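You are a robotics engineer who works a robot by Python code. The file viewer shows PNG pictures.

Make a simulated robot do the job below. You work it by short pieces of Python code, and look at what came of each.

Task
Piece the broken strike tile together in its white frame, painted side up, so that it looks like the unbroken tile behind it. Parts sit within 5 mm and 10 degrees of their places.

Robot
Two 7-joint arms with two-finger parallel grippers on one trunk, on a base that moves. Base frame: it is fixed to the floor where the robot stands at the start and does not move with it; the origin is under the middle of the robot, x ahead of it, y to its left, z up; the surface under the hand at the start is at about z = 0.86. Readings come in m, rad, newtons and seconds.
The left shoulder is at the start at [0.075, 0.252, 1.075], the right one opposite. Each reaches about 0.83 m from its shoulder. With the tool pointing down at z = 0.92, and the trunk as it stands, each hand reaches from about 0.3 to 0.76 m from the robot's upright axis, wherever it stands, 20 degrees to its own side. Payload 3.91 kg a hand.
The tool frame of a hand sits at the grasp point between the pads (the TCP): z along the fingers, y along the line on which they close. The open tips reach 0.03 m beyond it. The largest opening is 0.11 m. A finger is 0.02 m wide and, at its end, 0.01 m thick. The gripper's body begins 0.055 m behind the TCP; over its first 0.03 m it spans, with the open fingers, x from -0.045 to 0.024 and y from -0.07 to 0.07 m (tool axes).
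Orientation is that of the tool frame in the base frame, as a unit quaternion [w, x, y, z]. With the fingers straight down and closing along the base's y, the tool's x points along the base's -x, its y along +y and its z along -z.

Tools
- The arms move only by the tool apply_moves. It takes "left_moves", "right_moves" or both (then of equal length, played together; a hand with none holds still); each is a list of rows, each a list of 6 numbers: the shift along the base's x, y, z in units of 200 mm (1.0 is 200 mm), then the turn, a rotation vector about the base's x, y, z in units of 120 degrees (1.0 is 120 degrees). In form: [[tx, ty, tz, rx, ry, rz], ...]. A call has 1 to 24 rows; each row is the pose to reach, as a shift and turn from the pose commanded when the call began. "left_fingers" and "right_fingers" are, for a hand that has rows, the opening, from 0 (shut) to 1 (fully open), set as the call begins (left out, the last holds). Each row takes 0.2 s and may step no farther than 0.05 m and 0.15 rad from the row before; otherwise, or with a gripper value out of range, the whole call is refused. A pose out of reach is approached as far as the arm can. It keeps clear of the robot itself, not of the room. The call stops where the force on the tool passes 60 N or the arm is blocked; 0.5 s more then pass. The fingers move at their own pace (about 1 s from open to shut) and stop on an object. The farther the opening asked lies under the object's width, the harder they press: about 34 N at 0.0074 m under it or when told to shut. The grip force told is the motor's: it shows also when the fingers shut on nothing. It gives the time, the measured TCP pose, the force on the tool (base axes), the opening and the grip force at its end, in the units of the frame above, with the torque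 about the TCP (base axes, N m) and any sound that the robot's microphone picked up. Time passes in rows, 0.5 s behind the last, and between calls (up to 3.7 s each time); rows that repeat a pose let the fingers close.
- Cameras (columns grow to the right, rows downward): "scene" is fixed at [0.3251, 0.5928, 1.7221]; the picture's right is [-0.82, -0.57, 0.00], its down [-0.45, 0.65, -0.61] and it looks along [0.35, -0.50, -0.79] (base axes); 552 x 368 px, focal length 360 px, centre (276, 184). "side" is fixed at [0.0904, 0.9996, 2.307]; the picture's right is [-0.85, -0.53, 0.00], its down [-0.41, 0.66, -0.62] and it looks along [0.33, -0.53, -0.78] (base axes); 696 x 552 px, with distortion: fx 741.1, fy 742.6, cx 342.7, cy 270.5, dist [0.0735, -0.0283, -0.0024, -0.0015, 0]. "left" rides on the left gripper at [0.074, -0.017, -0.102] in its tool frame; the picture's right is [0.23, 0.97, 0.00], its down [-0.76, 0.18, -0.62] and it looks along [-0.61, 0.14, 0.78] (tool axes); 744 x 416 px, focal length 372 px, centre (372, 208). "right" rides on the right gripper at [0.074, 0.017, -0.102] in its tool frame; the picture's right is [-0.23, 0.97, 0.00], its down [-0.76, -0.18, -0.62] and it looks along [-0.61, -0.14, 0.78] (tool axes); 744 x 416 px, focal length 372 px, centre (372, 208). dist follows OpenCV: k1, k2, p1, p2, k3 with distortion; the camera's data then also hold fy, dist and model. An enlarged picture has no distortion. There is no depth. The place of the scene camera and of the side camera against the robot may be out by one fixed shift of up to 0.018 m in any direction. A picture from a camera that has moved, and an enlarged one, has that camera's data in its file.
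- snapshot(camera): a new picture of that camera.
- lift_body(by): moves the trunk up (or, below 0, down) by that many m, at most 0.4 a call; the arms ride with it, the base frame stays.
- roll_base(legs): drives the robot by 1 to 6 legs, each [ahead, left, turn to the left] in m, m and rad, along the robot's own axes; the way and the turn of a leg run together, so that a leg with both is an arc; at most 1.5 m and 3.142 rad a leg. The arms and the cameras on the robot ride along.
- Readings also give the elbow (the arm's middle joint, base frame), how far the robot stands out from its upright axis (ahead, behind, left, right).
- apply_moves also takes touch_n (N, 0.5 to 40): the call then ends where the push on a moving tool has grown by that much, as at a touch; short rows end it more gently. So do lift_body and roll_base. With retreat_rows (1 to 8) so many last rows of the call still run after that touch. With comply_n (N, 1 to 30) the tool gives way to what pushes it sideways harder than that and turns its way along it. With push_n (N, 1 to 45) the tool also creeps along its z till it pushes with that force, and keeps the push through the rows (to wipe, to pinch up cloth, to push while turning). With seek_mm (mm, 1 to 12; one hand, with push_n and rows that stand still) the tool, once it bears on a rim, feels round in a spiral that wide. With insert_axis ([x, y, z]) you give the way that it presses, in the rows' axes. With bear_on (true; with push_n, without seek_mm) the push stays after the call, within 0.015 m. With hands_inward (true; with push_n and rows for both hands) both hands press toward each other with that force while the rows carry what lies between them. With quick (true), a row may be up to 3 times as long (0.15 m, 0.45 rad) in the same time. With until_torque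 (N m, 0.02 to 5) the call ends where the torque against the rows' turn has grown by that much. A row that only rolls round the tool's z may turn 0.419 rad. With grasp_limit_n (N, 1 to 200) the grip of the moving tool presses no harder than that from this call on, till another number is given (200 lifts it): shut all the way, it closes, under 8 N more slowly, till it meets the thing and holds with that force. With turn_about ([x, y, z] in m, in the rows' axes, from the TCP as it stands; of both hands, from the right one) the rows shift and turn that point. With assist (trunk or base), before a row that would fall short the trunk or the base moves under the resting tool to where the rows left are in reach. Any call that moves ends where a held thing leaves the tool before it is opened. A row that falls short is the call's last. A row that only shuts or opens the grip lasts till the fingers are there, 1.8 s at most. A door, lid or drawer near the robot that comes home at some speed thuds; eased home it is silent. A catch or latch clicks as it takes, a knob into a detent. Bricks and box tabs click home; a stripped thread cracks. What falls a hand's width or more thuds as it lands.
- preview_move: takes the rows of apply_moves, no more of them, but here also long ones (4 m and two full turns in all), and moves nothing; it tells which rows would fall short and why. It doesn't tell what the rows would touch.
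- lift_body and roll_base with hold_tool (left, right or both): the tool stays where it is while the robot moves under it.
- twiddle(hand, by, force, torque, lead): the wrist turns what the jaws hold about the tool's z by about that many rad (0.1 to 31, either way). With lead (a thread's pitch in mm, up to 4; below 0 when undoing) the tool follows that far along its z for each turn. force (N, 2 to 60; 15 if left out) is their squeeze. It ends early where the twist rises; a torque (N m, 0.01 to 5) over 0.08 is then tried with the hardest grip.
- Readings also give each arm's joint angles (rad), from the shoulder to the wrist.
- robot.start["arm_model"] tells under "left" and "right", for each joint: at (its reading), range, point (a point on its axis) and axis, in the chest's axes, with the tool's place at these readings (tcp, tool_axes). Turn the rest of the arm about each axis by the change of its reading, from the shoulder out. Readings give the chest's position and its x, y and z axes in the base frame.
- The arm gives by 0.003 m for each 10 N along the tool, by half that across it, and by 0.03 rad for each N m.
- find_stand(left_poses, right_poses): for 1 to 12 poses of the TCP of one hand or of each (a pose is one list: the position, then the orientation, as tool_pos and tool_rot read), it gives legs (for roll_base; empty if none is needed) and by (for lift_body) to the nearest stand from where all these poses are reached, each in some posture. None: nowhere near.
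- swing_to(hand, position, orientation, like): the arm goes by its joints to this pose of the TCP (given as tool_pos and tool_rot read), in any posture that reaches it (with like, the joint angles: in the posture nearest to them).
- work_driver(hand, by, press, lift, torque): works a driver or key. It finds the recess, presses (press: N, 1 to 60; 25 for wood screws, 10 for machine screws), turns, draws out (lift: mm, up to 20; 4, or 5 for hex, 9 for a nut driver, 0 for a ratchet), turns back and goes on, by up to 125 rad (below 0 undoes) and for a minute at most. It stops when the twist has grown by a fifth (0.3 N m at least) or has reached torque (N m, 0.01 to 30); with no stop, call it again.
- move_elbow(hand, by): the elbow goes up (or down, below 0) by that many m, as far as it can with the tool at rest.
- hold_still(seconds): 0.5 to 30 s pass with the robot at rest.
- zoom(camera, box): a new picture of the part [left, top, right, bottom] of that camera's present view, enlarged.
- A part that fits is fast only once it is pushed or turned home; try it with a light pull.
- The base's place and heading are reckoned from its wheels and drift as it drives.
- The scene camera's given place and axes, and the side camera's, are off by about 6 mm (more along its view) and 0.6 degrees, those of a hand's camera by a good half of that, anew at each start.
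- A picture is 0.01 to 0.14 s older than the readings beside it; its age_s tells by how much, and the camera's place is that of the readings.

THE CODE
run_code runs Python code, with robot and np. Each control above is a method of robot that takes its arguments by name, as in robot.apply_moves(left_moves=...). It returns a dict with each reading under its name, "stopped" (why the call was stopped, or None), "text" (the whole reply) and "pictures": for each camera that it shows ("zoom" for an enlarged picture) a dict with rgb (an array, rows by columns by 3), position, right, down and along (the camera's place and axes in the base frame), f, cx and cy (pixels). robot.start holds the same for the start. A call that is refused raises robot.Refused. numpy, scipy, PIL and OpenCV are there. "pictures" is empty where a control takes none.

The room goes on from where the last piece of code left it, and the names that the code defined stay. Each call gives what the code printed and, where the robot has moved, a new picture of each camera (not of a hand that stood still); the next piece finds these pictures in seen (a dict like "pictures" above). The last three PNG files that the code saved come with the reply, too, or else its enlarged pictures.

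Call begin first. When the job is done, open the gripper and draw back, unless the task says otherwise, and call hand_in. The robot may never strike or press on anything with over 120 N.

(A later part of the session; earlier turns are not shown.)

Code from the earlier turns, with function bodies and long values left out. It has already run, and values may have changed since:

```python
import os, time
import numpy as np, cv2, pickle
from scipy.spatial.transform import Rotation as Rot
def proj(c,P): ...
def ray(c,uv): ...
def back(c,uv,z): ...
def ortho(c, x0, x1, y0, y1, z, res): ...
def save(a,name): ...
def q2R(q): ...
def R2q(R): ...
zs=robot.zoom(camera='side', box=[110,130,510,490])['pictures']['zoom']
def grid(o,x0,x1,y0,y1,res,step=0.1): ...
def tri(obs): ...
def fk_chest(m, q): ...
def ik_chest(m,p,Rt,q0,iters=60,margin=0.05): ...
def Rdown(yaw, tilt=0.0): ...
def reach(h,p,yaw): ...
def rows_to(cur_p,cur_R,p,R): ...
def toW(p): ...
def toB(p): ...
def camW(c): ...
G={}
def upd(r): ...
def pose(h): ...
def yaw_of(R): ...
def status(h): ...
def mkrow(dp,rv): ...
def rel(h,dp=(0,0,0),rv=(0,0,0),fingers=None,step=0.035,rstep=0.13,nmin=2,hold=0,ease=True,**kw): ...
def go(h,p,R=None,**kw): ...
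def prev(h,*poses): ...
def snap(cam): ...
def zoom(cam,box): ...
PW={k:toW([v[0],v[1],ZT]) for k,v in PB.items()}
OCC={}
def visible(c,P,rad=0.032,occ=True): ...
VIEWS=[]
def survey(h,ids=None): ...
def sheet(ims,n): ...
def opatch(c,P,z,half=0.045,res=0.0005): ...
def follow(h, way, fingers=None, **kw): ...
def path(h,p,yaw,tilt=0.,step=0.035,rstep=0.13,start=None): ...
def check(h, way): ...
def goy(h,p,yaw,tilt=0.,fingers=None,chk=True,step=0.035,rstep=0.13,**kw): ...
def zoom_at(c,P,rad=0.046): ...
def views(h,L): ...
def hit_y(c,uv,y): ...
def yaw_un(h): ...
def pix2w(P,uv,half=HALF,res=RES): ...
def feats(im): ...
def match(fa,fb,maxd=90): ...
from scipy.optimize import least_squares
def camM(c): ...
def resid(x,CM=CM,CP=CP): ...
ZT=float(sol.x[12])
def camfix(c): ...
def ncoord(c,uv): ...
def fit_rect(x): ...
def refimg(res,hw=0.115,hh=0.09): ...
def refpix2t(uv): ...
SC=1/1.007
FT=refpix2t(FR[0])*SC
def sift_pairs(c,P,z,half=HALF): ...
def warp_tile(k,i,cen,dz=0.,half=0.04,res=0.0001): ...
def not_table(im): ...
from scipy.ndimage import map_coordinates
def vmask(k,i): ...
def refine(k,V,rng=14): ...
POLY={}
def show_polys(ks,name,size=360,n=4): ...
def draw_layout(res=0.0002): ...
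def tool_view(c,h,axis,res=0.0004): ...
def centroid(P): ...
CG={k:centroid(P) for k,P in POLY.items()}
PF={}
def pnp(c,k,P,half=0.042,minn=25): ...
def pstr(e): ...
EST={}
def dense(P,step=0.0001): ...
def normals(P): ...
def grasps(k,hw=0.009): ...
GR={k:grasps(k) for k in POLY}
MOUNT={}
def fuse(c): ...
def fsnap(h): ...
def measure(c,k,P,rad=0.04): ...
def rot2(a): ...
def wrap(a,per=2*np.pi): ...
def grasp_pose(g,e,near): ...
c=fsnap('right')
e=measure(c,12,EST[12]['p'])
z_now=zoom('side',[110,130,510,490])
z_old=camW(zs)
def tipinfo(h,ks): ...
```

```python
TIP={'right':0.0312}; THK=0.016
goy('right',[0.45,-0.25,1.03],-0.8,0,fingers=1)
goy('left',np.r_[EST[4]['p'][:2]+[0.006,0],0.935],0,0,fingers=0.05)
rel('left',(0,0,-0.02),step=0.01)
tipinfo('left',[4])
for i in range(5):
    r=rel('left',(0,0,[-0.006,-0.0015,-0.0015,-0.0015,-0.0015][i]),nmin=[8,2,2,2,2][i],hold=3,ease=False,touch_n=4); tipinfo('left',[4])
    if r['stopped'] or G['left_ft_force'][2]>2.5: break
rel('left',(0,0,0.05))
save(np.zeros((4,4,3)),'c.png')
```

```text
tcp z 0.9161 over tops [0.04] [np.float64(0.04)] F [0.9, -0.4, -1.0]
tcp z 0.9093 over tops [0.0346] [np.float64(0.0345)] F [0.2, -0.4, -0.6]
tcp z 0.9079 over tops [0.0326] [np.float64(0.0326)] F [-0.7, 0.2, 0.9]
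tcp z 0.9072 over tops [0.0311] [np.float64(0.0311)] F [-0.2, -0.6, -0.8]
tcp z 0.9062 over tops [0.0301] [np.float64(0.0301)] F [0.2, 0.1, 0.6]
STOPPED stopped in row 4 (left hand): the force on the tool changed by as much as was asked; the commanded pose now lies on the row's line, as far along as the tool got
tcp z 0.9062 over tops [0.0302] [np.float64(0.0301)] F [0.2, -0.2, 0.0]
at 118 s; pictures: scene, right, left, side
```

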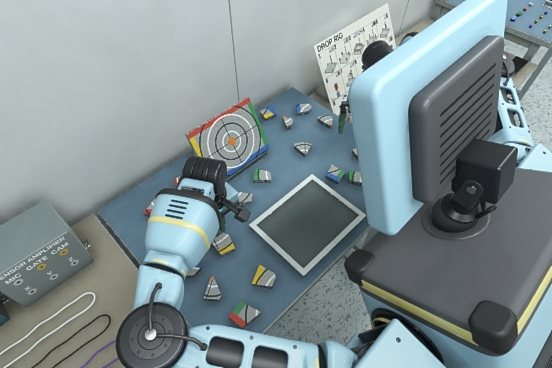

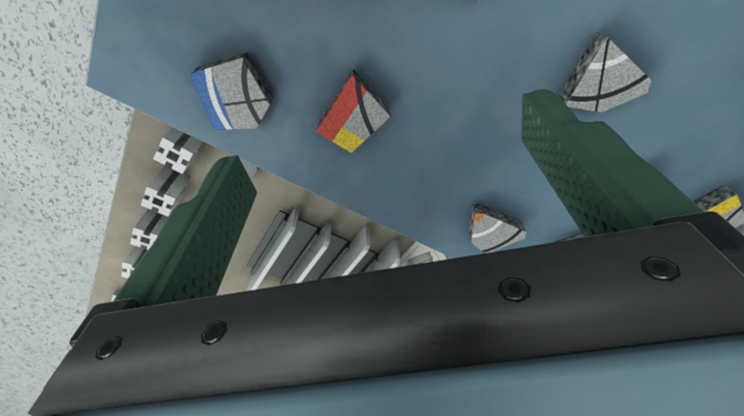

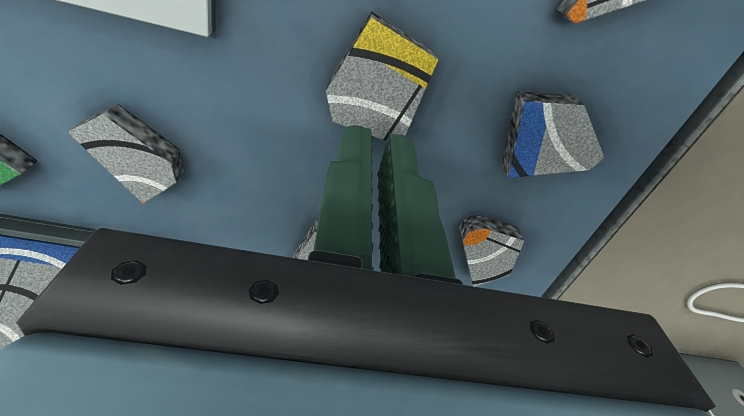

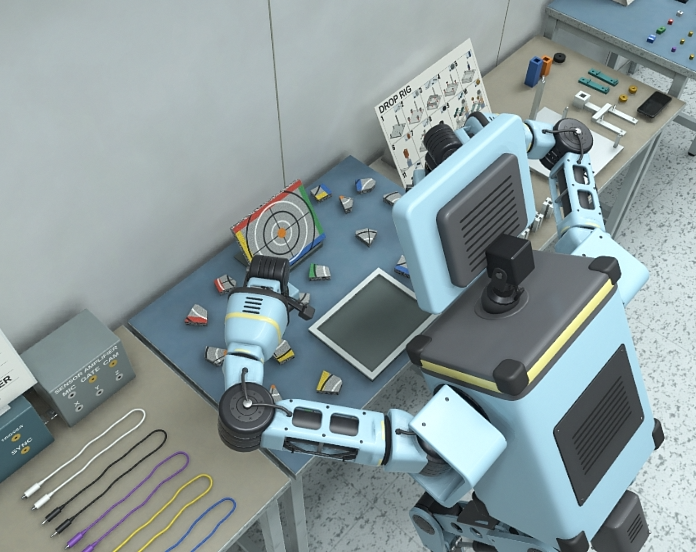

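```python
TIP['left']=0.0301
EXP=1.010
HOME={k:CG[k]*EXP for k in CG}
def foot(g,sg,opn=0.0025,m=0.001):
    n=np.array([np.cos(g['phi']),np.sin(g['phi'])]); t=np.array([-n[1],n[0]]); c=HOME[g['k']]+g['c']+sg*n*g['w']/2
    a=0.010+m; b=0.010+opn+m
    return np.array([c-t*a,c+t*a,c+t*a+sg*n*b,c-t*a+sg*n*b])
def inter(A,B):
    return cv2.intersectConvexConvex((A*1000).astype(np.float32),(B*1000).astype(np.float32))[0]>0.01
for k in GR:
    for g in GR[k]:
        g['block']={j for j in POLY if j!=k and any(inter(foot(g,sg),POLY[j]-CG[j]+HOME[j]) for sg in(1,-1))}
    print(k,[(round(np.degrees(g['phi'])),round(g['sc'],1),g['block']) for g in GR[k] if g['sc']>0.4])
GOOD={k:[g for g in GR[k] if g['sc']>0.8] for k in GR}
BM={k:[sum(1<<(j-1) for j in g['block']) for g in GOOD[k]] for k in GR}
N=1<<20; best=np.full(N,-1,np.int8); best[0]=0; idx=np.arange(N); pc=np.zeros(N,np.int8)
for j in range(20): pc+=((idx>>j)&1).astype(np.int8)
def cnt(ks): return sum(((idx>>(k-1))&1) for k in ks)
okfar=(cnt([1,2,3,4,5])>=1)&(cnt([12,13,14,19,20])>=2)
par=np.zeros(N,np.int8)
for n in range(20):
    Sx=idx[(pc==n)&(best>=0)]
    for k in range(1,21):
        s_=Sx[(Sx>>(k-1))&1==0]
        if k in(8,9,16,17,18): s_=s_[okfar[s_]]
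        fr=np.zeros(len(s_),bool)
        for b in BM[k]: fr|=(s_&b)==0
        v=best[s_]+fr; t_=s_|(1<<(k-1)); up=v>best[t_]; best[t_[up]]=v[up]; par[t_[up]]=k
s_=N-1; order=[]
while s_: order.append(int(par[s_])); s_^=1<<(order[-1]-1)
order=order[::-1]; print(best[-1],order)
done=set()
for k in order:
    print(k,[round(np.degrees(g['phi'])) for g in GOOD[k] if not g['block']&done]); done.add(k)
```

```text
1 [(-81, np.float64(3.6), {8, 11}), (165, np.float64(3.5), {8, 11}), (90, np.float64(1.3), {11})]
2 [(180, np.float64(4.7), {10, 7}), (-3, np.float64(2.6), {10, 7}), (79, np.float64(1.7), {4, 14}), (-79, np.float64(1.7), {4, 14})]
3 [(-172, np.float64(5.9), {16, 4, 6, 15}), (88, np.float64(4.8), {16, 17, 10}), (-52, np.float64(4.4), {2, 4, 10, 16, 17})]
4 [(101, np.float64(4.1), {17, 2, 18}), (-180, np.float64(3.1), {16, 17, 3}), (8, np.float64(1.4), {3})]
5 [(123, np.float64(5.0), {12, 15}), (-90, np.float64(3.9), {19, 13, 15}), (4, np.float64(0.9), {12, 20}), (174, np.float64(0.5), {12, 20, 15})]
6 [(56, np.float64(5.7), {8, 16, 3, 15}), (-175, np.float64(5.3), {1, 8, 9, 10, 11, 13}), (-46, np.float64(4.3), {9, 10, 13, 15}), (-148, np.float64(2.3), {1, 3, 8, 10, 13, 16})]
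7 [(-75, np.float64(4.9), {10, 14}), (165, np.float64(3.8), {9, 10, 14})]
8 [(-124, np.float64(3.8), {1, 13, 6}), (90, np.float64(3.2), {1, 11, 13}), (-15, np.float64(3.0), {1, 9}), (-170, np.float64(2.3), {1, 9})]
9 [(90, np.float64(4.6), {10, 6}), (-66, np.float64(4.2), {10, 6, 7}), (-179, np.float64(3.3), {8, 10, 6, 7}), (9, np.float64(1.5), {8, 7})]
10 [(-92, np.float64(3.7), {9, 3, 7}), (5, np.float64(3.2), {2, 3, 4, 6}), (176, np.float64(1.2), {2, 6, 7})]
11 [(0, np.float64(2.9), {8, 1, 13, 6}), (-164, np.float64(2.8), {8, 1, 13})]
12 [(0, np.float64(2.5), {5}), (-176, np.float64(2.5), {5}), (84, np.float64(2.0), {19}), (-90, np.float64(2.0), {19})]
13 [(-117, np.float64(6.8), {8, 1, 11, 15}), (16, np.float64(6.1), {6, 11, 15, 16, 19}), (134, np.float64(3.6), {19, 5, 6, 15})]
14 [(-14, np.float64(3.7), {7}), (90, np.float64(0.9), {2}), (-100, np.float64(0.9), {2})]
15 [(-176, np.float64(6.7), {16, 13, 19, 5}), (-57, np.float64(5.4), {3, 5, 6, 16, 20}), (63, np.float64(4.3), {13, 20, 5})]
16 [(4, np.float64(5.6), {3, 4, 15, 17, 20}), (128, np.float64(4.3), {10, 3, 20, 15}), (-129, np.float64(2.2), {3, 6, 10, 15, 17, 20})]
17 [(127, np.float64(5.7), {18, 3, 4, 20}), (-90, np.float64(5.0), {3, 4}), (50, np.float64(3.1), {16, 18, 20}), (8, np.float64(1.8), {18, 20}), (-178, np.float64(1.8), {18, 20})]
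18 [(1, np.float64(3.2), {17}), (180, np.float64(3.2), {17}), (85, np.float64(2.2), {4}), (-90, np.float64(2.2), {4})]
19 [(0, np.float64(6.2), {13, 5, 15}), (79, np.float64(2.2), {11, 12}), (-96, np.float64(2.2), {11, 12})]
20 [(47, np.float64(6.8), {17, 5, 15}), (-171, np.float64(5.2), {17, 5, 15}), (-90, np.float64(4.5), {16, 15})]
14 [14, 11, 13, 6, 2, 16, 20, 5, 12, 19, 18, 17, 15, 10, 9, 8, 7, 4, 3, 1]
14 [-14, 90, -100]
11 [0, -164]
13 [134]
6 [56]
2 [180, -3]
16 [4, 128]
20 [47, -171]
5 [123]
12 [84, -90]
19 []
18 [1, 180, 85, -90]
17 [-90]
15 []
10 [-92]
9 [9]
8 []
7 []
4 [8]
3 []
1 []
at 118 s; pictures: none, as the robot has not moved
```

```python
FRM=dict(c=np.array([0.411,0.004]),th=-np.pi/2-0.008,ho=np.array([0.126,0.101]),hi=np.array([0.112,0.087]),z=0.867)
def f2w(XY,F=None):
    F=F or FRM; return np.asarray(XY)@rot2(F['th']).T+F['c']
def frame_shots(c,ties=()):
    shots=[]
    for X,Y in [(-1,-1),(0,-1),(1,-1),(1,0),(1,1),(0,1),(-1,1),(-1,0)]:
        P=np.r_[f2w([X*0.119,Y*0.094]),FRM['z']]
        if visible(c,P,0.008) is not None: shots.append(fuse(zoom_at(c,P,0.045)))
    es={}
    for k in ties:
        if np.linalg.norm(EST[k]['p']-c['position'])<0.42 and visible(c,EST[k]['p'],0.02) is not None:
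            e=measure(c,k,EST[k]['p'])
            if e is not None and e['n']>150: es[k]=e
    return dict(cam=c,shots=shots,es=es)
FV=[]
goy('left',[0.45,0.15,1.0],0,0,fingers=1)
for p,yaw,tl in [([0.37,0.03,1.07],0,0.3),([0.46,0.02,1.05],0,0.3),([0.41,0.05,1.05],-1.57,0.25),([0.41,-0.03,1.03],-1.57,0.25),([0.44,0.02,1.05],-3.14,0.2),([0.41,0.04,1.04],1.3,0.2)]:
    try: goy('left',p,yaw,tl)
    except RuntimeError as ex: print(p,yaw,ex); continue
    v=frame_shots(fsnap('left'),[1,2,4,10,11,12,13,19]); FV.append(v); print(status('left'),len(v['shots']),list(v['es']))
save(np.zeros((4,4,3)),'c.png')
```

```text
left p=[0.3702 0.0289 1.0705] yaw=-0.2 z=[-0.296 -0.   ] F=[0.7, 0.7, -0.4] w=0.1100 gf=0.0 q=[ 2.49  0.34 -1.49  1.78  2.27 -1.7   1.52] elb=[0.37 0.33 1.2 ] stop=None 3 [19]
left p=[0.4597 0.0204 1.0486] yaw=-0.2 z=[-0.298 -0.   ] F=[0.0, -0.2, 0.3] w=0.1100 gf=0.1 q=[ 2.43  0.24 -1.56  1.44  2.16 -1.79  1.28] elb=[0.39 0.29 1.18] stop=None 3 [2, 12]
left p=[0.4112 0.0491 1.0511] yaw=-89.8 z=[-0.001  0.251] F=[0.6, 0.5, -0.4] w=0.1100 gf=0.1 q=[ 2.57  0.27 -1.61  1.8   2.01 -1.8  -0.04] elb=[0.37 0.31 1.23] stop=None 2 [10]
left p=[ 0.4089 -0.0292  1.03  ] yaw=-90.0 z=[0.006 0.246] F=[-0.5, -0.3, 0.7] w=0.1100 gf=0.0 q=[ 2.52  0.04 -1.62  1.62  1.98 -1.77 -0.  ] elb=[0.38 0.23 1.22] stop=None 4 [11]
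left p=[0.4405 0.0195 1.05  ] yaw=-179.8 z=[0.198 0.002] F=[-1.1, 0.0, -0.5] w=0.1100 gf=0.0 q=[ 2.42  0.32 -1.45  1.87  1.72 -1.69 -1.57] elb=[0.38 0.32 1.19] stop=None 4 [12, 19]
left p=[0.4093 0.0403 1.0393] yaw=74.7 z=[-0.051 -0.192] F=[1.0, 0.0, 0.2] w=0.1100 gf=0.1 q=[ 2.71  0.46 -1.82  1.94  2.18 -1.25  2.65] elb=[0.34 0.37 1.25] stop=None 5 []
at 138 s; pictures: scene, left, side
```

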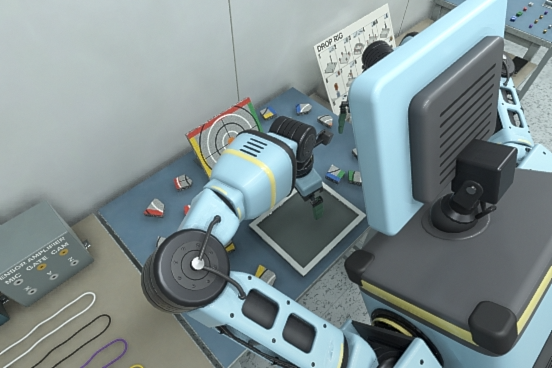

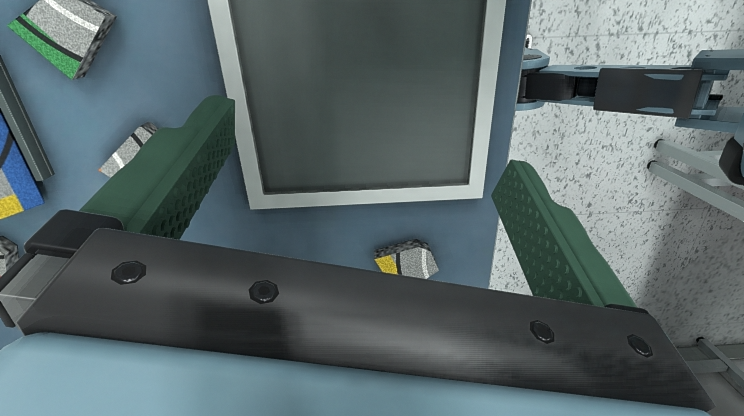

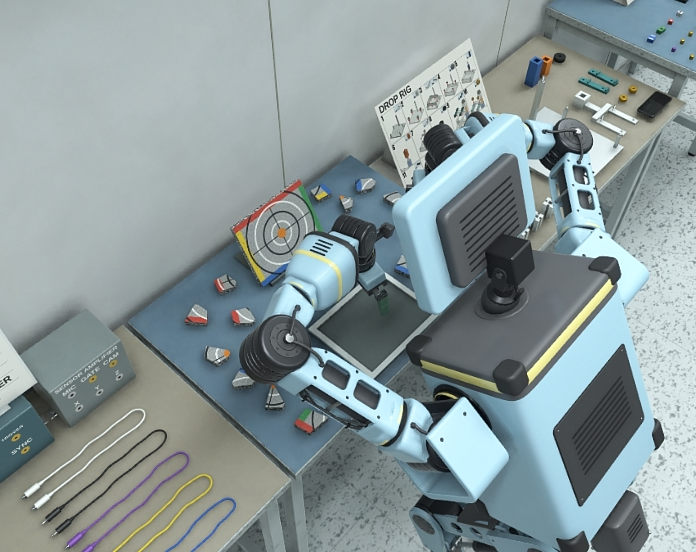

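```python
def frame_edges(v,F=None,rng=0.004,occ=True):
    F=F or FRM; c0=v['cam']; out=[]; dd=np.arange(-rng,rng+1e-9,0.0001)
    occm=cv2.dilate(OCC[c0['name']],np.ones((9,9)))
    for z in v['shots']:
        g=cv2.GaussianBlur(z['rgb'][...,0].astype(np.float32),(0,0),1.0)
        for ring,hh,sg in [(0,F['ho'],1),(1,F['hi'],-1)]:
            for ax in(0,1):
                for s_ in(-1,1):
                    L=F['hi'][1-ax]-0.004; ts=np.arange(-L,L,0.002); XY=np.zeros((len(ts),len(dd),2))
                    XY[...,1-ax]=ts[:,None]; XY[...,ax]=s_*(hh[ax]+sg*dd[None,:])
                    P=np.concatenate([f2w(XY,F),np.full(XY.shape[:2]+(1,),F['z'])],-1)
                    uv=proj(z,P); u0=proj(c0,P)
                    ok=(uv.min((1,2))>2)&(uv[...,0].max(1)<742)&(uv[...,1].max(1)<414)&(u0.min((1,2))>0)&(u0[...,0].max(1)<743)&(u0[...,1].max(1)<415)
                    for j in np.where(ok)[0]:
                        if occ and occm[u0[j,:,1].astype(int),u0[j,:,0].astype(int)].any(): continue
                        pr=map_coordinates(g,[uv[j,:,1]-.5,uv[j,:,0]-.5],order=1); a=pr[:8].mean(); b=np.median(pr[-20:])
                        if a<1.35*b or pr[:8].std()>4: continue
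                        th_=(a+b)/2; i=np.argmax(pr<th_)
                        if i==0: continue
                        t=(pr[i-1]-th_)/(pr[i-1]-pr[i]); Q=P[j,i-1]*(1-t)+P[j,i]*t
                        nrm=np.zeros(2); nrm[ax]=s_*sg; nw=rot2(F['th'])@nrm
                        d=Q-z['position']; out.append((ring,ax,s_,*(d/-d[2]),-(d[:2]@nw)/-d[2]))
    return np.array(out)   # ring, axis, side, ray (z=-1), facing slope
FE=[frame_edges(v) for v in FV]; print([len(e) for e in FE])
def fr_res(x,show=False):
    F=dict(c=x[:2],th=x[2]); hh=np.array([x[3:5],x[5:7]]); z=x[7]; out=[]
    for i,(v,E) in enumerate(zip(FV,FE)):
        d=x[8+6*i:14+6*i]; cp=v['cam']['position']+d[:3]; ry=Rot.from_rotvec(d[3:]).apply(E[:,3:6])
        Q=cp+ry*((z-cp[2])/ry[:,2:]); XY=(Q[:,:2]-F['c'])@rot2(F['th']); ring,ax,s_=E[:,:3].T.astype(int)
        r_=(XY[np.arange(len(E)),ax]*s_-hh[ring,ax])*1000; use=E[:,6]<0.03
        if show:
            for key in sorted(set(zip(ring,ax,s_))):
                m=(ring==key[0])&(ax==key[1])&(s_==key[2]); print(i,np.array(key),m.sum(),'slope %.2f res %.2f sd %.2f'%(E[m,6].mean(),np.median(r_[m]),r_[m].std()))
        out+=[r_[use]/0.3,d[:3]/0.0005,d[3:]/0.004]
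        for k,e in v['es'].items():
            q=cp+Rot.from_rotvec(d[3:]).apply(e['p']-v['cam']['position']); out.append([(q[2]-ZT)/0.0002])
    return np.concatenate(out)
x0=np.r_[FRM['c'],FRM['th'],FRM['ho'],FRM['hi'],FRM['z'],np.zeros(6*len(FV))]
s=least_squares(fr_res,x0,x_scale=0.001,loss='soft_l1'); x=s.x
print('c',x[:2],'th',np.degrees(x[2]),'outer',x[3:5]*2,'inner',x[5:7]*2,'z',x[7]); print(np.sqrt(np.diag(np.linalg.inv(s.jac.T@s.jac)))[:8]*1000)
_=fr_res(x,True)
```

```text
[344, 338, 177, 355, 119, 453]
c [0.40917679 0.00358509] th -90.84507093547577 outer [0.24616895 0.19552579] inner [0.1981684  0.16989262] z 0.8762368027601909
Traceback (most recent call last):
  File "code37", line 41, in <module>
    print('c',x[:2],'th',np.degrees(x[2]),'outer',x[3:5]*2,'inner',x[5:7]*2,'z',x[7]); print(np.sqrt(np.diag(np.linalg.inv(s.jac.T@s.jac)))[:8]*1000)
                                                                                                             ~~~~~~~~~~~~~^^^^^^^^^^^^^^^
numpy.linalg.LinAlgError: Singular matrix
at 138 s; pictures: none, as the robot has not moved
```

```python
_=fr_res(x,True)
ims=[]
for v in FV:
    im=ortho(v['cam'],0.29,0.53,-0.15,0.15,FRM['z'],0.000625).copy()
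    for hh in(FRM['ho'],FRM['hi']):
        Q=f2w(np.array([[1,1],[1,-1],[-1,-1],[-1,1]])*hh); cv2.polylines(im,[np.round(np.c_[0.15-Q[:,1],0.53-Q[:,0]]/0.000625).astype(np.int32)],True,(255,0,0),1)
    ims.append(im)
save(sheet(ims,3),'a.png')
```

```text
0 [ 0  0 -1] 61 slope -0.37 res 0.00 sd 0.03
0 [ 0  1 -1] 110 slope -0.07 res -0.01 sd 0.06
0 [ 1  0 -1] 63 slope 0.33 res 11.00 sd 0.03
0 [ 1  1 -1] 110 slope 0.03 res -0.00 sd 0.09
1 [ 0  0 -1] 62 slope -0.43 res 0.01 sd 0.05
1 [0 1 1] 108 slope -0.29 res -0.00 sd 0.03
1 [ 1  0 -1] 61 slope 0.39 res 11.18 sd 0.04
1 [1 1 1] 107 slope 0.25 res -0.10 sd 0.03
2 [ 0  0 -1] 24 slope -0.12 res -0.00 sd 0.04
2 [0 1 1] 62 slope -0.39 res -0.00 sd 0.01
2 [ 1  0 -1] 28 slope 0.07 res 10.85 sd 0.04
2 [1 1 1] 63 slope 0.35 res -0.09 sd 0.12
3 [0 0 1] 102 slope -0.49 res -0.00 sd 0.02
3 [ 0  1 -1] 27 slope -0.29 res 0.01 sd 0.05
3 [0 1 1] 62 slope -0.43 res 0.01 sd 0.03
3 [1 0 1] 75 slope 0.45 res 11.01 sd 0.06
3 [ 1  1 -1] 29 slope 0.24 res -0.18 sd 0.05
3 [1 1 1] 60 slope 0.38 res -0.28 sd 0.11
4 [0 0 1] 31 slope -0.54 res 0.00 sd 0.02
4 [ 0  1 -1] 61 slope -0.62 res 0.01 sd 0.03
4 [ 1  0 -1] 5 slope 0.26 res 9.48 sd 0.01
4 [1 0 1] 22 slope 0.50 res 10.89 sd 0.10
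5 [ 0  0 -1] 133 slope -0.50 res 0.00 sd 0.02
5 [ 0  1 -1] 52 slope -0.37 res 0.00 sd 0.04
5 [0 1 1] 39 slope -0.33 res 0.01 sd 0.05
5 [ 1  0 -1] 132 slope 0.45 res 10.98 sd 0.09
5 [ 1  1 -1] 51 slope 0.32 res -0.13 sd 0.15
5 [1 1 1] 46 slope 0.28 res -0.19 sd 0.13
at 138 s; pictures: a.png
```

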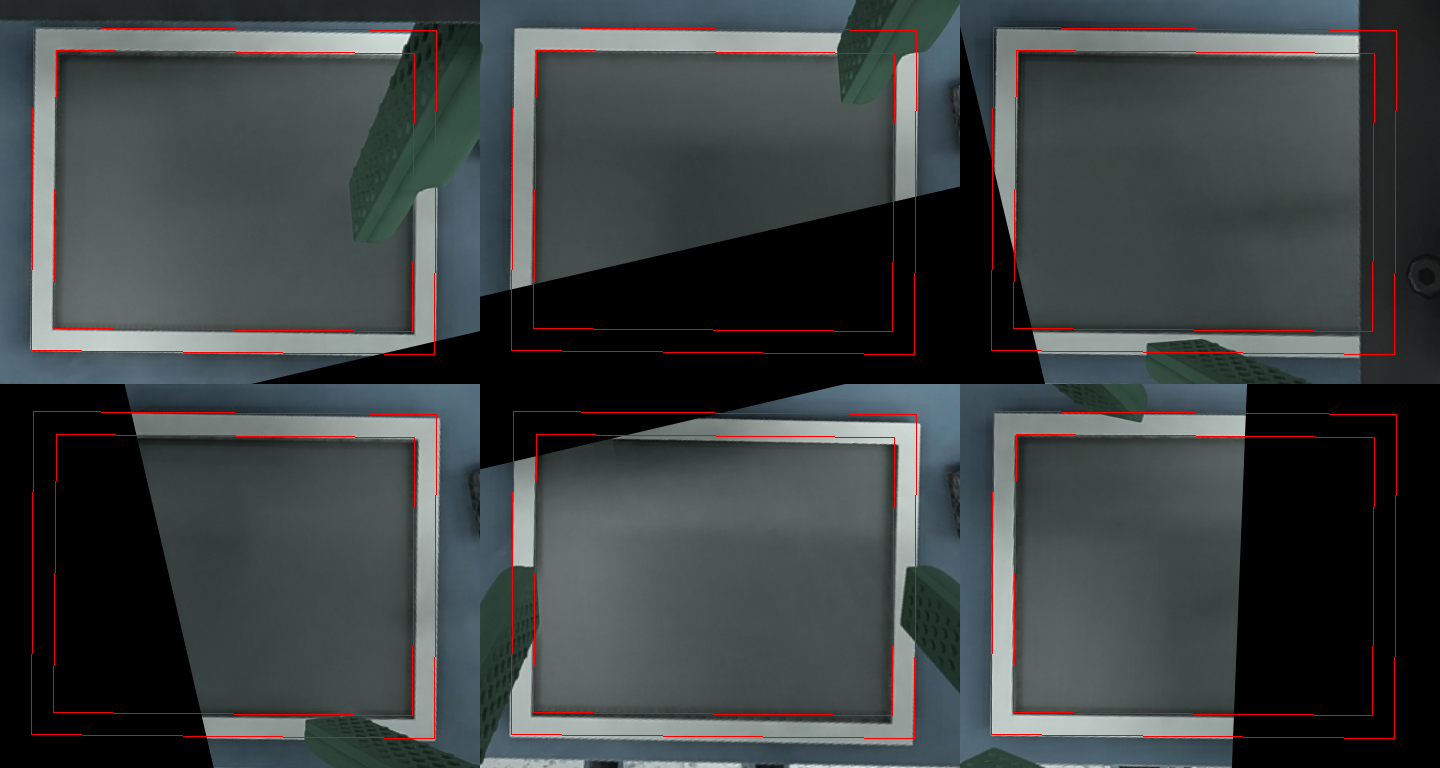

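```python
def virt(e):
    # four points of the shard with their rays, smoothed through a homography
    Hm,_=cv2.findHomography(e['T']*1000,(e['A']-e['A'].mean(0))*1000,0)
    mu=e['T'].mean(0); w,V=np.linalg.eigh(np.cov(e['T'].T)); T=mu+np.array([[1,1],[1,-1],[-1,-1],[-1,1]])*np.sqrt(w)@V.T
    A=cv2.perspectiveTransform((T*1000)[None],Hm)[0]/1000+e['A'].mean(0)
    d=np.c_[A,np.full(4,e['z0'])]-e['cam']['position']; return T,d/-d[:,2:]
FRM['z']=0.873; FRM['c']=np.array([0.409,0.0035]); FRM['th']=np.radians(-90.8); FRM['ho']=np.array([0.1245,0.099]); FRM['hi']=np.array([0.1115,0.086])
BV=[]
for v in VIEWS:
    c=fuse(v['cam']); es={}
    for k,z in v['z'].items():
        if isinstance(k,int):
            e=pnp(fuse(z),k,np.r_[PW[k][:2],ZT]); es[(k,0)]=virt(e)
    BV.append(dict(cam=c,es=es,shots=[fuse(z) for k,z in v['z'].items() if not isinstance(k,int)]))
for v in FV:
    BV.append(dict(cam=v['cam'],es={(k,1 if k in(12,19) else 0):virt(e) for k,e in v['es'].items()},shots=v['shots']))
for v in BV:
    E=frame_edges(v) if v['shots'] else np.zeros((0,7)); v['E']=E[::3] if len(E) else np.zeros((0,7))
LK=sorted({k for v in BV for k in v['es']}); LI={k:i for i,k in enumerate(LK)}
def ba_res(x,show=False):
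    F=dict(c=x[:2],th=x[2]); hh=np.array([x[3:5],x[5:7]]); z=x[7]; zt=x[8]; sc_=x[9]; mo=x[10:22].reshape(2,6); L=x[22:22+3*len(LK)].reshape(-1,3); D=x[22+3*len(LK):].reshape(-1,6); out=[]
    for i,v in enumerate(BV):
        M=camM(v['cam']); m=mo[int(v['cam']['name']=='right')]; d=D[i]
        cp=v['cam']['position']+d[:3]+M@m[:3]; Rd=Rot.from_rotvec(d[3:]+M@m[3:]).as_matrix(); out+=[d[:3]/0.0005,d[3:]/0.004]
        E=v['E']
        if len(E):
            ry=E[:,3:6]@Rd.T; Q=cp+ry*((z-cp[2])/ry[:,2:]); XY=(Q[:,:2]-F['c'])@rot2(F['th']); ring,ax,s_=E[:,:3].T.astype(int)
            r_=(XY[np.arange(len(E)),ax]*s_-hh[ring,ax])*1000; use=(E[:,6]<0.03)|(ring==1)
            out.append(r_[use]/np.where(ring[use]==1,0.6,0.2))
            if show:
                for key in sorted(set(zip(ring,ax,s_))):
                    m_=(ring==key[0])&(ax==key[1])&(s_==key[2]); print(i,np.array(key),m_.sum(),'slope %.2f res %.2f sd %.2f'%(E[m_,6].mean(),np.median(r_[m_]),r_[m_].std()))
        for k,(T,ry) in v['es'].items():
            ry=ry@Rd.T; Q=cp+ry*((zt-cp[2])/ry[:,2:]); l=L[LI[k]]
            out.append(((Q[:,:2]-(T*sc_@rot2(l[2]).T+l[:2]))/0.00004).ravel())
    return np.concatenate(out)
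L0=[]
for k,j in LK:
    v=[v for v in BV if (k,j) in v['es']][0]; T,ry=v['es'][k,j]; cp=v['cam']['position']; Q=(cp+ry*(cp[2]-ZT))[:,:2]
    L0+=list(Q.mean(0)-rot2(EST[k]['th'])@T.mean(0))+[EST[k]['th']]
x0=np.r_[FRM['c'],FRM['th'],FRM['ho'],FRM['hi'],FRM['z'],ZT,1,np.zeros(12),L0,np.zeros(6*len(BV))]
t0=time.time(); s=least_squares(ba_res,x0,x_scale=0.001,loss='soft_l1',f_scale=2,max_nfev=30); x=s.x; print(time.time()-t0,s.cost,len(s.fun))
print('c',x[:2],'th',np.degrees(x[2]),'outer',x[3:5]*2,'inner',x[5:7]*2,'z',x[7],'zt',x[8],'sc',x[9]); print(np.round(x[10:22]*1000,2)); print(np.round(np.sqrt(np.diag(np.linalg.inv(s.jac.T@s.jac)))[:22]*1000,2))
print('pose noise',x[22+3*len(LK):].reshape(-1,6).std(0))
_=ba_res(x,True)
```

```text
41.330730676651 509.95990400473477 1922
c [0.40932528 0.00373303] th -90.75992755050082 outer [0.24755587 0.19731073] inner [0.22122108 0.1711324 ] z 0.8739071088884616 zt 0.8756076130180029 sc 1.0017176069421636
[ 1.05 -1.65 -0.62 -6.2  -1.96 -2.15 -0.51  0.44 -0.96  0.83  1.36  0.97]
[0.17 0.16 0.74 0.1  0.09 0.1  0.08 0.75 0.75 0.72 0.18 0.41 0.64 0.93
 0.99 1.06 0.25 0.47 0.66 1.28 1.32 1.3 ]
pose noise [0.00063165 0.00040133 0.00046239 0.00095966 0.00070777 0.0029195 ]
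0 [ 0  0 -1] 5 slope -0.40 res 0.02 sd 0.01
0 [ 0  1 -1] 12 slope -0.05 res -0.03 sd 0.02
0 [ 1  0 -1] 5 slope 0.36 res 0.11 sd 0.03
0 [ 1  1 -1] 11 slope 0.00 res 0.25 sd 0.08
6 [ 0  0 -1] 5 slope -0.40 res -0.07 sd 0.01
6 [0 1 1] 11 slope 0.01 res -0.01 sd 0.03
6 [ 1  0 -1] 4 slope 0.35 res 0.01 sd 0.00
6 [1 1 1] 12 slope -0.05 res 0.03 sd 0.02
7 [ 0  0 -1] 3 slope -0.55 res -0.03 sd 0.01
7 [0 1 1] 7 slope -0.37 res 0.05 sd 0.01
7 [ 1  0 -1] 2 slope 0.50 res -0.10 sd 0.00
7 [1 1 1] 9 slope 0.32 res -0.01 sd 0.01
9 [ 0  0 -1] 5 slope -0.39 res -0.09 sd 0.02
9 [0 1 1] 11 slope -0.03 res -0.01 sd 0.03
9 [ 1  0 -1] 4 slope 0.35 res 0.01 sd 0.04
9 [1 1 1] 13 slope -0.01 res 0.01 sd 0.02
13 [ 0  0 -1] 6 slope 0.44 res 0.15 sd 0.10
13 [0 1 1] 6 slope -0.39 res -0.57 sd 0.05
13 [ 1  0 -1] 5 slope -0.50 res -0.19 sd 0.05
13 [1 1 1] 8 slope 0.33 res -0.41 sd 0.02
15 [ 0  0 -1] 3 slope 0.64 res 0.21 sd 0.01
15 [0 1 1] 13 slope 0.27 res -0.26 sd 0.06
15 [ 1  0 -1] 3 slope -0.69 res 0.06 sd 0.01
15 [1 1 1] 14 slope -0.33 res -0.13 sd 0.04
16 [ 0  0 -1] 6 slope 0.55 res -0.07 sd 0.08
16 [0 1 1] 14 slope -0.14 res -0.01 sd 0.04
16 [ 1  0 -1] 4 slope -0.60 res -0.30 sd 0.03
16 [1 1 1] 16 slope 0.08 res 0.10 sd 0.05
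24 [0 0 1] 5 slope 0.13 res 0.16 sd 0.03
24 [0 1 1] 12 slope -0.50 res -0.01 sd 0.03
24 [1 0 1] 6 slope -0.18 res -0.26 sd 0.00
24 [1 1 1] 10 slope 0.45 res -0.17 sd 0.04
26 [0 0 1] 5 slope 0.47 res 1.13 sd 0.04
26 [0 1 1] 13 slope 0.16 res 0.86 sd 0.18
26 [1 0 1] 4 slope -0.53 res 1.06 sd 0.07
26 [1 1 1] 14 slope -0.21 res 1.02 sd 0.27
27 [0 0 1] 5 slope 0.36 res 0.02 sd 0.08
27 [0 1 1] 12 slope 0.35 res 0.15 sd 0.05
27 [1 0 1] 5 slope -0.41 res -0.19 sd 0.01
27 [1 1 1] 13 slope -0.40 res 0.06 sd 0.03
28 [0 0 1] 20 slope 0.55 res 1.60 sd 0.73
28 [0 1 1] 6 slope -0.09 res -0.05 sd 0.01
28 [1 0 1] 20 slope -0.61 res -0.31 sd 0.08
28 [ 1  1 -1] 1 slope 0.63 res 0.08 sd 0.00
28 [1 1 1] 5 slope 0.04 res -0.13 sd 0.02
29 [0 0 1] 9 slope 0.14 res 0.37 sd 0.02
29 [ 0  1 -1] 9 slope -0.80 res -0.14 sd 0.02
29 [1 0 1] 7 slope -0.19 res 0.05 sd 0.04
29 [ 1  1 -1] 8 slope 0.75 res -0.46 sd 0.08
31 [0 0 1] 5 slope 0.61 res -0.08 sd 0.04
31 [0 1 1] 10 slope -0.56 res 0.03 sd 0.02
31 [1 0 1] 4 slope -0.65 res -0.51 sd 0.02
31 [1 1 1] 9 slope 0.51 res -0.14 sd 0.03
32 [ 0  0 -1] 20 slope -0.37 res 0.00 sd 0.01
32 [ 0  1 -1] 36 slope -0.07 res -0.03 sd 0.07
32 [ 1  0 -1] 21 slope 0.33 res 0.06 sd 0.05
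32 [ 1  1 -1] 36 slope 0.03 res 0.20 sd 0.08
33 [ 0  0 -1] 19 slope -0.43 res 0.03 sd 0.02
33 [0 1 1] 36 slope -0.29 res 0.01 sd 0.04
33 [ 1  0 -1] 20 slope 0.38 res 0.14 sd 0.05
33 [1 1 1] 36 slope 0.25 res 0.02 sd 0.04
34 [ 0  0 -1] 8 slope -0.12 res 0.01 sd 0.01
34 [0 1 1] 21 slope -0.40 res 0.01 sd 0.08
34 [ 1  0 -1] 9 slope 0.07 res -0.09 sd 0.08
34 [1 1 1] 20 slope 0.35 res -0.07 sd 0.04
35 [0 0 1] 33 slope -0.49 res 0.02 sd 0.02
35 [ 0  1 -1] 9 slope -0.29 res 0.04 sd 0.02
35 [0 1 1] 21 slope -0.43 res 0.02 sd 0.01
35 [1 0 1] 33 slope 0.45 res -0.02 sd 0.05
35 [ 1  1 -1] 10 slope 0.24 res -0.10 sd 0.02
35 [1 1 1] 19 slope 0.38 res -0.11 sd 0.09
36 [0 0 1] 9 slope -0.54 res -0.08 sd 0.12
36 [ 0  1 -1] 44 slope -0.62 res 0.04 sd 0.03
36 [0 1 1] 12 slope -0.06 res 0.01 sd 0.05
36 [ 1  0 -1] 1 slope 0.26 res -0.12 sd 0.00
36 [1 0 1] 11 slope 0.50 res 0.19 sd 0.08
36 [ 1  1 -1] 43 slope 0.57 res -0.12 sd 0.08
36 [1 1 1] 11 slope 0.01 res -0.00 sd 0.03
37 [ 0  0 -1] 44 slope -0.50 res -0.02 sd 0.10
37 [ 0  1 -1] 17 slope -0.37 res 0.02 sd 0.02
37 [0 1 1] 13 slope -0.33 res 0.04 sd 0.03
37 [ 1  0 -1] 45 slope 0.45 res 0.10 sd 0.07
37 [ 1  1 -1] 17 slope 0.32 res -0.02 sd 0.11
37 [1 1 1] 16 slope 0.28 res -0.04 sd 0.11
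at 138 s; pictures: none, as the robot has not moved
```

```python
XBA=x.copy(); f_=float(x[9])
for j,h in enumerate(['left','right']):
    pm,Rm,pn,Rn=MOUNT[h]; m=x[10+6*j:16+6*j]; d_old=Rm.inv().apply(np.array([0,0,TIP[h]])-pm)
    pm2=pm+Rm.apply(m[:3]); Rm2=Rm*Rot.from_rotvec(m[3:]); MOUNT[h]=(pm2,Rm2,pn,Rn); P2=pm2+Rm2.apply(d_old*f_); print(h,P2); TIP[h]=float(P2[2])
for k in POLY:
    POLY[k]=POLY[k]*f_; CG[k]=CG[k]*f_; PF[k]=(PF[k][0]*f_,PF[k][1])
SC*=f_; FT=FT*f_; HOME={k:CG[k].copy() for k in CG}
ZT=float(x[8]); FRM=dict(c=x[:2].copy(),th=float(x[2]),ho=x[3:5].copy(),hi=x[5:7].copy(),z=float(x[7]))
L=x[22:22+3*len(LK)].reshape(-1,3)
for (k,j),l in zip(LK,L):
    if k==12 and j==0 or k==19 and j==0: continue
    EST[k]=dict(p=np.r_[l[:2],ZT],th=float(l[2]))
print({k:np.round(EST[k]['p'][:2],4).tolist() for k in(12,19)},[np.round(l,4) for (k,j),l in zip(LK,L) if k==19])
ZP=0.882; PLACED={}   # k: (dx,dy,dth) from home, in the frame's axes
lib5=r'''
def quiet(): save(np.random.randint(0,255,(2,2,3)),'q.png')
def home_pose(k,d=(0,0,0)):
    return np.r_[f2w(HOME[k]+np.asarray(d[:2])),ZP], FRM['th']+d[2]
def dev_of(k,xy,th):
    return np.r_[(np.asarray(xy[:2])-FRM['c'])@rot2(FRM['th'])-HOME[k],wrap(th-FRM['th'])]
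def dstr(d): return '(%.2f %.2f %.2fdeg)'%(d[0]*1000,d[1]*1000,np.degrees(d[2]))
def seen_frac(c,P,rad=0.016):
    a=np.linspace(0,2*np.pi,12,endpoint=False); Q=np.asarray(P)+np.r_[np.stack([rad*np.cos(a),rad*np.sin(a),0*a],1),np.zeros((1,3))]
    if ((Q-c['position'])@c['along']).min()<0.03: return 0
    uv=proj(c,Q); ok=(uv.min(1)>1)&(uv[:,0]<742)&(uv[:,1]<414)
    lim=(225+(uv[:,0]-100)*0.15) if c['name']=='left' else (312-(uv[:,0]-90)*0.148)
    return (ok&(uv[:,1]<lim)).mean()
def frame_edges2(c0,shots,rng=0.0035):
    F=FRM; out=[]; dd=np.arange(-rng,rng+1e-9,0.0001)
    for z in shots:
        g=cv2.GaussianBlur(z['rgb'].astype(np.float32),(0,0),1.0); gr=g[...,0]
        for ring,hh,sg in [(0,F['ho'],1),(1,F['hi'],-1)]:
            for ax in(0,1):
                for s_ in(-1,1):
                    L=F['hi'][1-ax]-0.003; ts=np.arange(-L,L,0.003); XY=np.zeros((len(ts),len(dd),2))
                    XY[...,1-ax]=ts[:,None]; XY[...,ax]=s_*(hh[ax]+sg*dd[None,:])
                    P=np.concatenate([f2w(XY,F),np.full(XY.shape[:2]+(1,),F['z'])],-1)
                    uv=proj(z,P); ok=(uv.min((1,2))>2)&(uv[...,0].max(1)<742)&(uv[...,1].max(1)<414)
                    nrm=np.zeros(2); nrm[ax]=s_*sg; nw=rot2(F['th'])@nrm
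                    for j in np.where(ok)[0]:
                        co=[uv[j,:,1]-.5,uv[j,:,0]-.5]; pr=map_coordinates(gr,co,order=1); pb=map_coordinates(g[...,2],co,order=1)
                        a=pr[:8].mean(); b=np.median(pr[-12:])
                        if a<1.35*b or a<70 or pr[:10].std()>3 or abs(np.log(pb[:8].mean()/a))>0.2: continue
                        blue=np.log((pb[-12:].mean()+1)/(pr[-12:].mean()+1))-np.log(pb[:8].mean()/a)
                        if ring==0 and blue<0.15: continue
                        if ring==1 and (pr[-12:].std()>2.5 or abs(blue)>0.15 or PLACED): continue
                        th_=(a+b)/2; i=np.argmax(pr<th_)
                        if i<10: continue
                        t=(pr[i-1]-th_)/(pr[i-1]-pr[i]); Q=P[j,i-1]*(1-t)+P[j,i]*t; d=Q-z['position']; sl=-(d[:2]@nw)/-d[2]
                        if ring==0 and sl>0.05: continue
                        out.append((ring,ax,s_,*(d/-d[2]),sl))
    return np.array(out).reshape(-1,7)
def observe(h,skip=(),table=2,frame=True,maxd=0.45):
    c=fsnap(h); es={}
    for k in PLACED:
        P,_=home_pose(k,PLACED[k])
        if k in skip or seen_frac(c,P)<0.3 or np.linalg.norm(P-c['position'])>maxd: continue
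        e=measure(c,k,P,0.036)
        if e is not None and e['n']>=60: es[k]=e
    n=0
    for k in sorted(EST,key=lambda k:np.linalg.norm(EST[k]['p']-c['position'])):
        if n>=table or len(es)>=4: break
        if k in PLACED or k in skip or seen_frac(c,EST[k]['p'])<0.9 or np.linalg.norm(EST[k]['p']-c['position'])>0.32: continue
        e=measure(c,k,EST[k]['p'])
        if e is not None and e['n']>=200: es[k]=e; n+=1
    shots=[]
    if frame:
        for X,Y in [(-1,-1),(-.33,-1),(.33,-1),(1,-1),(1,0),(1,1),(.33,1),(-.33,1),(-1,1),(-1,0)]:
            P=np.r_[f2w([X*0.118,Y*0.093]),FRM['z']]
            if seen_frac(c,P,0.025)>0.3: shots.append(fuse(zoom_at(c,P,0.045)))
    return dict(cam=c,es=es,V={k:virt(e) for k,e in es.items()},E=frame_edges2(c,shots),shots=shots)
def solve(obs,free=(),wide=1.,sig=0.00012,verbose=True,fitz=False):
    # obs: list of views of one state of the shards. Gives the cameras' corrections and the shards' poses.
    ks=sorted({k for o in obs for k in o['V']}); n=len(obs); L0=[]
    for k in ks:
        e=[o['es'][k] for o in obs if k in o['es']][0]; L0.append(np.r_[e['p'][:2],e['th']])
    def res(x,parts=False):
        D=x[:6*n].reshape(n,6); L=x[6*n:-1].reshape(-1,3); out=[]; rep=[]; zp=ZP+x[-1]; out.append([x[-1]/(0.003 if fitz else 1e-6)])
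        for o,d in zip(obs,D):
            cp=o['cam']['position']+d[:3]; Rd=Rot.from_rotvec(d[3:]).as_matrix()
            out+=[d[:3]/(np.array([.0007,.0007,.0006])*[wide,wide,1]),d[3:]/np.array([0.002,0.002,0.004*wide])]
            E=o['E']
            if len(E):
                ry=E[:,3:6]@Rd.T; Q=cp+ry*((FRM['z']-cp[2])/ry[:,2:]); XY=(Q[:,:2]-FRM['c'])@rot2(FRM['th']); ring,ax,s_=E[:,:3].T.astype(int)
                r_=XY[np.arange(len(E)),ax]*s_-np.array([FRM['ho'],FRM['hi']])[ring,ax]
                out.append(r_/np.where(ring==1,0.0006,0.00025))
                if parts: rep.append({'%d%s%+d'%(a,'XY'[b],c_):(int(m.sum()),round(float(np.median(r_[m]))*1000,2)) for a,b,c_ in sorted(set(zip(ring,ax,s_))) for m in [(ring==a)&(ax==b)&(s_==c_)]})
            for k,(T,ry) in o['V'].items():
                ry=ry@Rd.T; Q=cp+ry*(((zp if k in PLACED else ZT)-cp[2])/ry[:,2:]); l=L[ks.index(k)]
                r_=Q[:,:2]-(T@rot2(l[2]).T+l[:2]); out.append((r_/(0.00003*max(1,np.sqrt(400/o['es'][k]['n'])))).ravel())
        for k,l in zip(ks,L):
            if k in PLACED and k not in free:
                d=dev_of(k,l[:2],l[2])-PLACED[k]; out.append(d/[sig,sig,sig/0.04])
        return rep if parts else np.concatenate(out)
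    s=least_squares(res,np.r_[np.zeros(6*n),np.ravel(L0),0],x_scale=0.001,loss='cauchy',f_scale=3)
    x=s.x; cov=np.linalg.pinv(s.jac.T@s.jac); L=x[6*n:-1].reshape(-1,3); sd=np.sqrt(np.diag(cov))
    out=dict(D=x[:6*n].reshape(n,6),L=dict(zip(ks,L)),sd=dict(zip(ks,sd[6*n:-1].reshape(-1,3))),cov=cov,edges=res(x,True),dz=x[-1],sdz=sd[-1])
    out['dev']={k:dev_of(k,l[:2],l[2]) for k,l in out['L'].items() if k in PLACED}
    return out
def corr(o,d,p,R):
    cp=o['cam']['position']; Rd=Rot.from_rotvec(d[3:]); return cp+d[:3]+Rd.apply(p-cp),Rd*R
def level(R):
    z=R.as_matrix()[:,2]; return np.degrees(z[:2])
HELD={}
def finger_clear(k,xy,yaw,opening):
    n=np.array([-np.sin(yaw),np.cos(yaw)]); t=np.array([n[1],-n[0]]); bad=[]
    for sg in(1,-1):
        Q=np.array([xy+t*a+sg*n*b for a,b in [(-.012,0),(.012,0),(.012,opening/2+.012),(-.012,opening/2+.012)]])
        for j in EST:
            if j!=k and j not in PLACED and inter(Q,(POLY[j]-CG[j])@rot2(EST[j]['th']).T+EST[j]['p'][:2]): bad.append(j)
    return bad
def find(h,k):
    c=fsnap(h); P=EST[k]['p']
    for d in [(0,0),(.035,0),(-.035,0),(0,.035),(0,-.035),(.035,.035),(-.035,.035),(.035,-.035),(-.035,-.035)]:
        Q=P+[d[0],d[1],0]
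        if seen_frac(c,Q)<0.2: continue
        e=measure(c,k,Q)
        if e is not None and np.linalg.norm(e['p'][:2]-Q[:2])>0.008: e=measure(c,k,np.r_[e['p'][:2],P[2]])
        if e is not None:
            if np.linalg.norm(e['p'][:2]-P[:2])>0.004: print('shard',k,'is off by',np.round((e['p']-P)*1000,1),'mm')
            return c,e
    raise RuntimeError('shard %d not found'%k)
def pick(h,k,g,near,depth=0.0052,tilt=0.,extra=0.018,force=12,zt=0.96,lift=True):
    xy,yaw=grasp_pose(g,EST[k],near); opn=g['w']+extra; z0=EST[k]['p'][2]
    def tcp(xy,yaw,ztip):
        R=Rdown(yaw,tilt); return np.r_[xy,ztip]-R.apply([0,0,TIP[h]]),R
    p0,_=pose(h); p,R=tcp(xy,yaw,z0+0.03)
    if np.linalg.norm(p[:2]-p0[:2])>0.03 or abs(yaw-yaw_un(h))>0.3:
        if p0[2]<zt-0.01: rel(h,(0,0,zt-p0[2]))
        goy(h,np.r_[p[:2],max(zt,p[2])],yaw,tilt,fingers=opn/0.11)
    goy(h,p,yaw,tilt,fingers=opn/0.11)
    for hh in [0.03,0.004+0.01*abs(np.sin(tilt)),-depth]:
        for it in range(4):
            c,e=find(h,k); EST[k]=dict(p=np.r_[e['p'][:2],z0],th=e['th'])
            xy,yaw=grasp_pose(g,e,yaw); p,R=tcp(xy,yaw,e['p'][2]+hh); pt,Rt=c['tool']; dp=p-pt; rv=(R*Rt.inv()).as_rotvec()
            if k not in PLACED and finger_clear(k,xy,yaw,opn): raise RuntimeError('fingers would meet %s'%finger_clear(k,xy,yaw,opn))
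            if hh==0.03:
                if np.linalg.norm(dp[:2])<0.006: break
                rel(h,dp,rv); continue
            if np.linalg.norm(dp[:2])>0.006: raise RuntimeError('shard has moved: %s'%dp)
            if np.linalg.norm(dp[:2])<0.0008 and abs(dp[2])<(0.0004 if hh<0 else 0.001) and abs(rv[2])<0.012: break
            r=rel(h,dp,rv,step=0.008,hold=1,**(dict(touch_n=6) if dp[2]<-0.003 else {}))
            if r['stopped']: raise RuntimeError(r['stopped'])
    before=e
    r=rel(h,(0,0,0),fingers=0,nmin=7,grasp_limit_n=force)
    c=fsnap(h); e=measure(c,k,before['p'])
    print('gripped %d: w %.1f (plan %.1f) f %.1f shift %s turn %.1f depth %.1f'%(k,G[h+'_gripper_width']*1000,g['w']*1000,G[h+'_gripper_force'],np.round((e['tp']-before['tp'])*1000,1),np.degrees((e['tR']*before['tR'].inv()).as_rotvec()[2]),(TIP[h]-e['tp'][2])*1000))
    HELD[h]=dict(k=k,tp=e['tp'],tR=e['tR'],g=g); PLACED.pop(k,None)
    if lift:
        r=rel(h,(0,0,0.02),step=0.008); inhand(h,True)
        rel(h,(0,0,max(0.005,zt-pose(h)[0][2])))
def inhand(h,say=False,c=None):
    H=HELD[h]; c=c or fsnap(h); p,R=c['tool']; e=measure(c,H['k'],p+R.apply(H['tp']),0.034)
    if e is None: raise RuntimeError('held shard not seen')
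    ds=(e['tp']-H['tp'])*1000; dr=np.degrees((e['tR']*H['tR'].inv()).as_rotvec())
    if say or np.abs(ds).max()>0.25 or np.abs(dr).max()>0.5: print('  in hand: slip',np.round(ds,2),np.round(dr,2),'depth %.1f'%((TIP[h]-e['tp'][2])*1000),'lean',np.round(level(e['R']),2),'n',e['n'],'w %.1f'%(G[h+'_gripper_width']*1000))
    H['tp'],H['tR']=e['tp'],e['tR']; return e
'''
open('lib5.py','w').write(lib5); exec(lib5)
o=observe('left'); s=solve([o]); print(np.round(s['D']*1000,2),s['edges'],list(s['L'])); quiet()
```

```text
left [0.00086574 0.0005228  0.03040232]
right [ 0.00029156 -0.00021737  0.0304561 ]
{12: [0.4595, -0.171], 19: [0.4053, -0.2077]} [array([ 0.4051, -0.2076,  0.6944]), array([ 0.4053, -0.2077,  0.6948])]
[[ 0.53  0.24  0.29  1.36  2.65 -3.27]] [{'0X-1': (89, -0.0), '0Y-1': (41, -0.01), '0Y+1': (52, 0.02), '1Y-1': (1, 0.22), '1Y+1': (56, -0.08)}] []
at 138 s; pictures: none, as the robot has not moved
```

```python
PARK={'left':([0.40,0.36,1.03],0.),'right':([0.40,-0.33,1.03],-0.3)}
def park(h):
    p0,_=pose(h)
    if p0[2]<0.97: rel(h,(0,0,0.98-p0[2]))
    goy(h,PARK[h][0],float(np.clip(yaw_un(h),-2.0,PARK[h][1])),0,fingers=1)
park('left')
pick('right',14,GR[14][0],np.radians(-198)); print(status('right')); quiet()
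```

```text
gripped 14: w 49.8 (plan 49.7) f 10.2 shift [0.2 0.7 0. ] turn -0.4 depth 4.9
  in hand: slip [-0.01 -0.01  0.02] [-0.02 -0.04 -0.01] depth 4.8 lean [-0.05  0.22] n 800 w 49.8
right p=[ 0.4505 -0.2978  0.9609] yaw=163.4 z=[0.002 0.008] F=[-0.1, 0.6, -0.1] w=0.0498 gf=10.1 q=[ 2.36  1.07 -1.66  2.04 -1.4   1.63  1.25] elb=[ 0.25 -0.53  1.13] stop=None
at 156 s; pictures: scene, right, left, side
```

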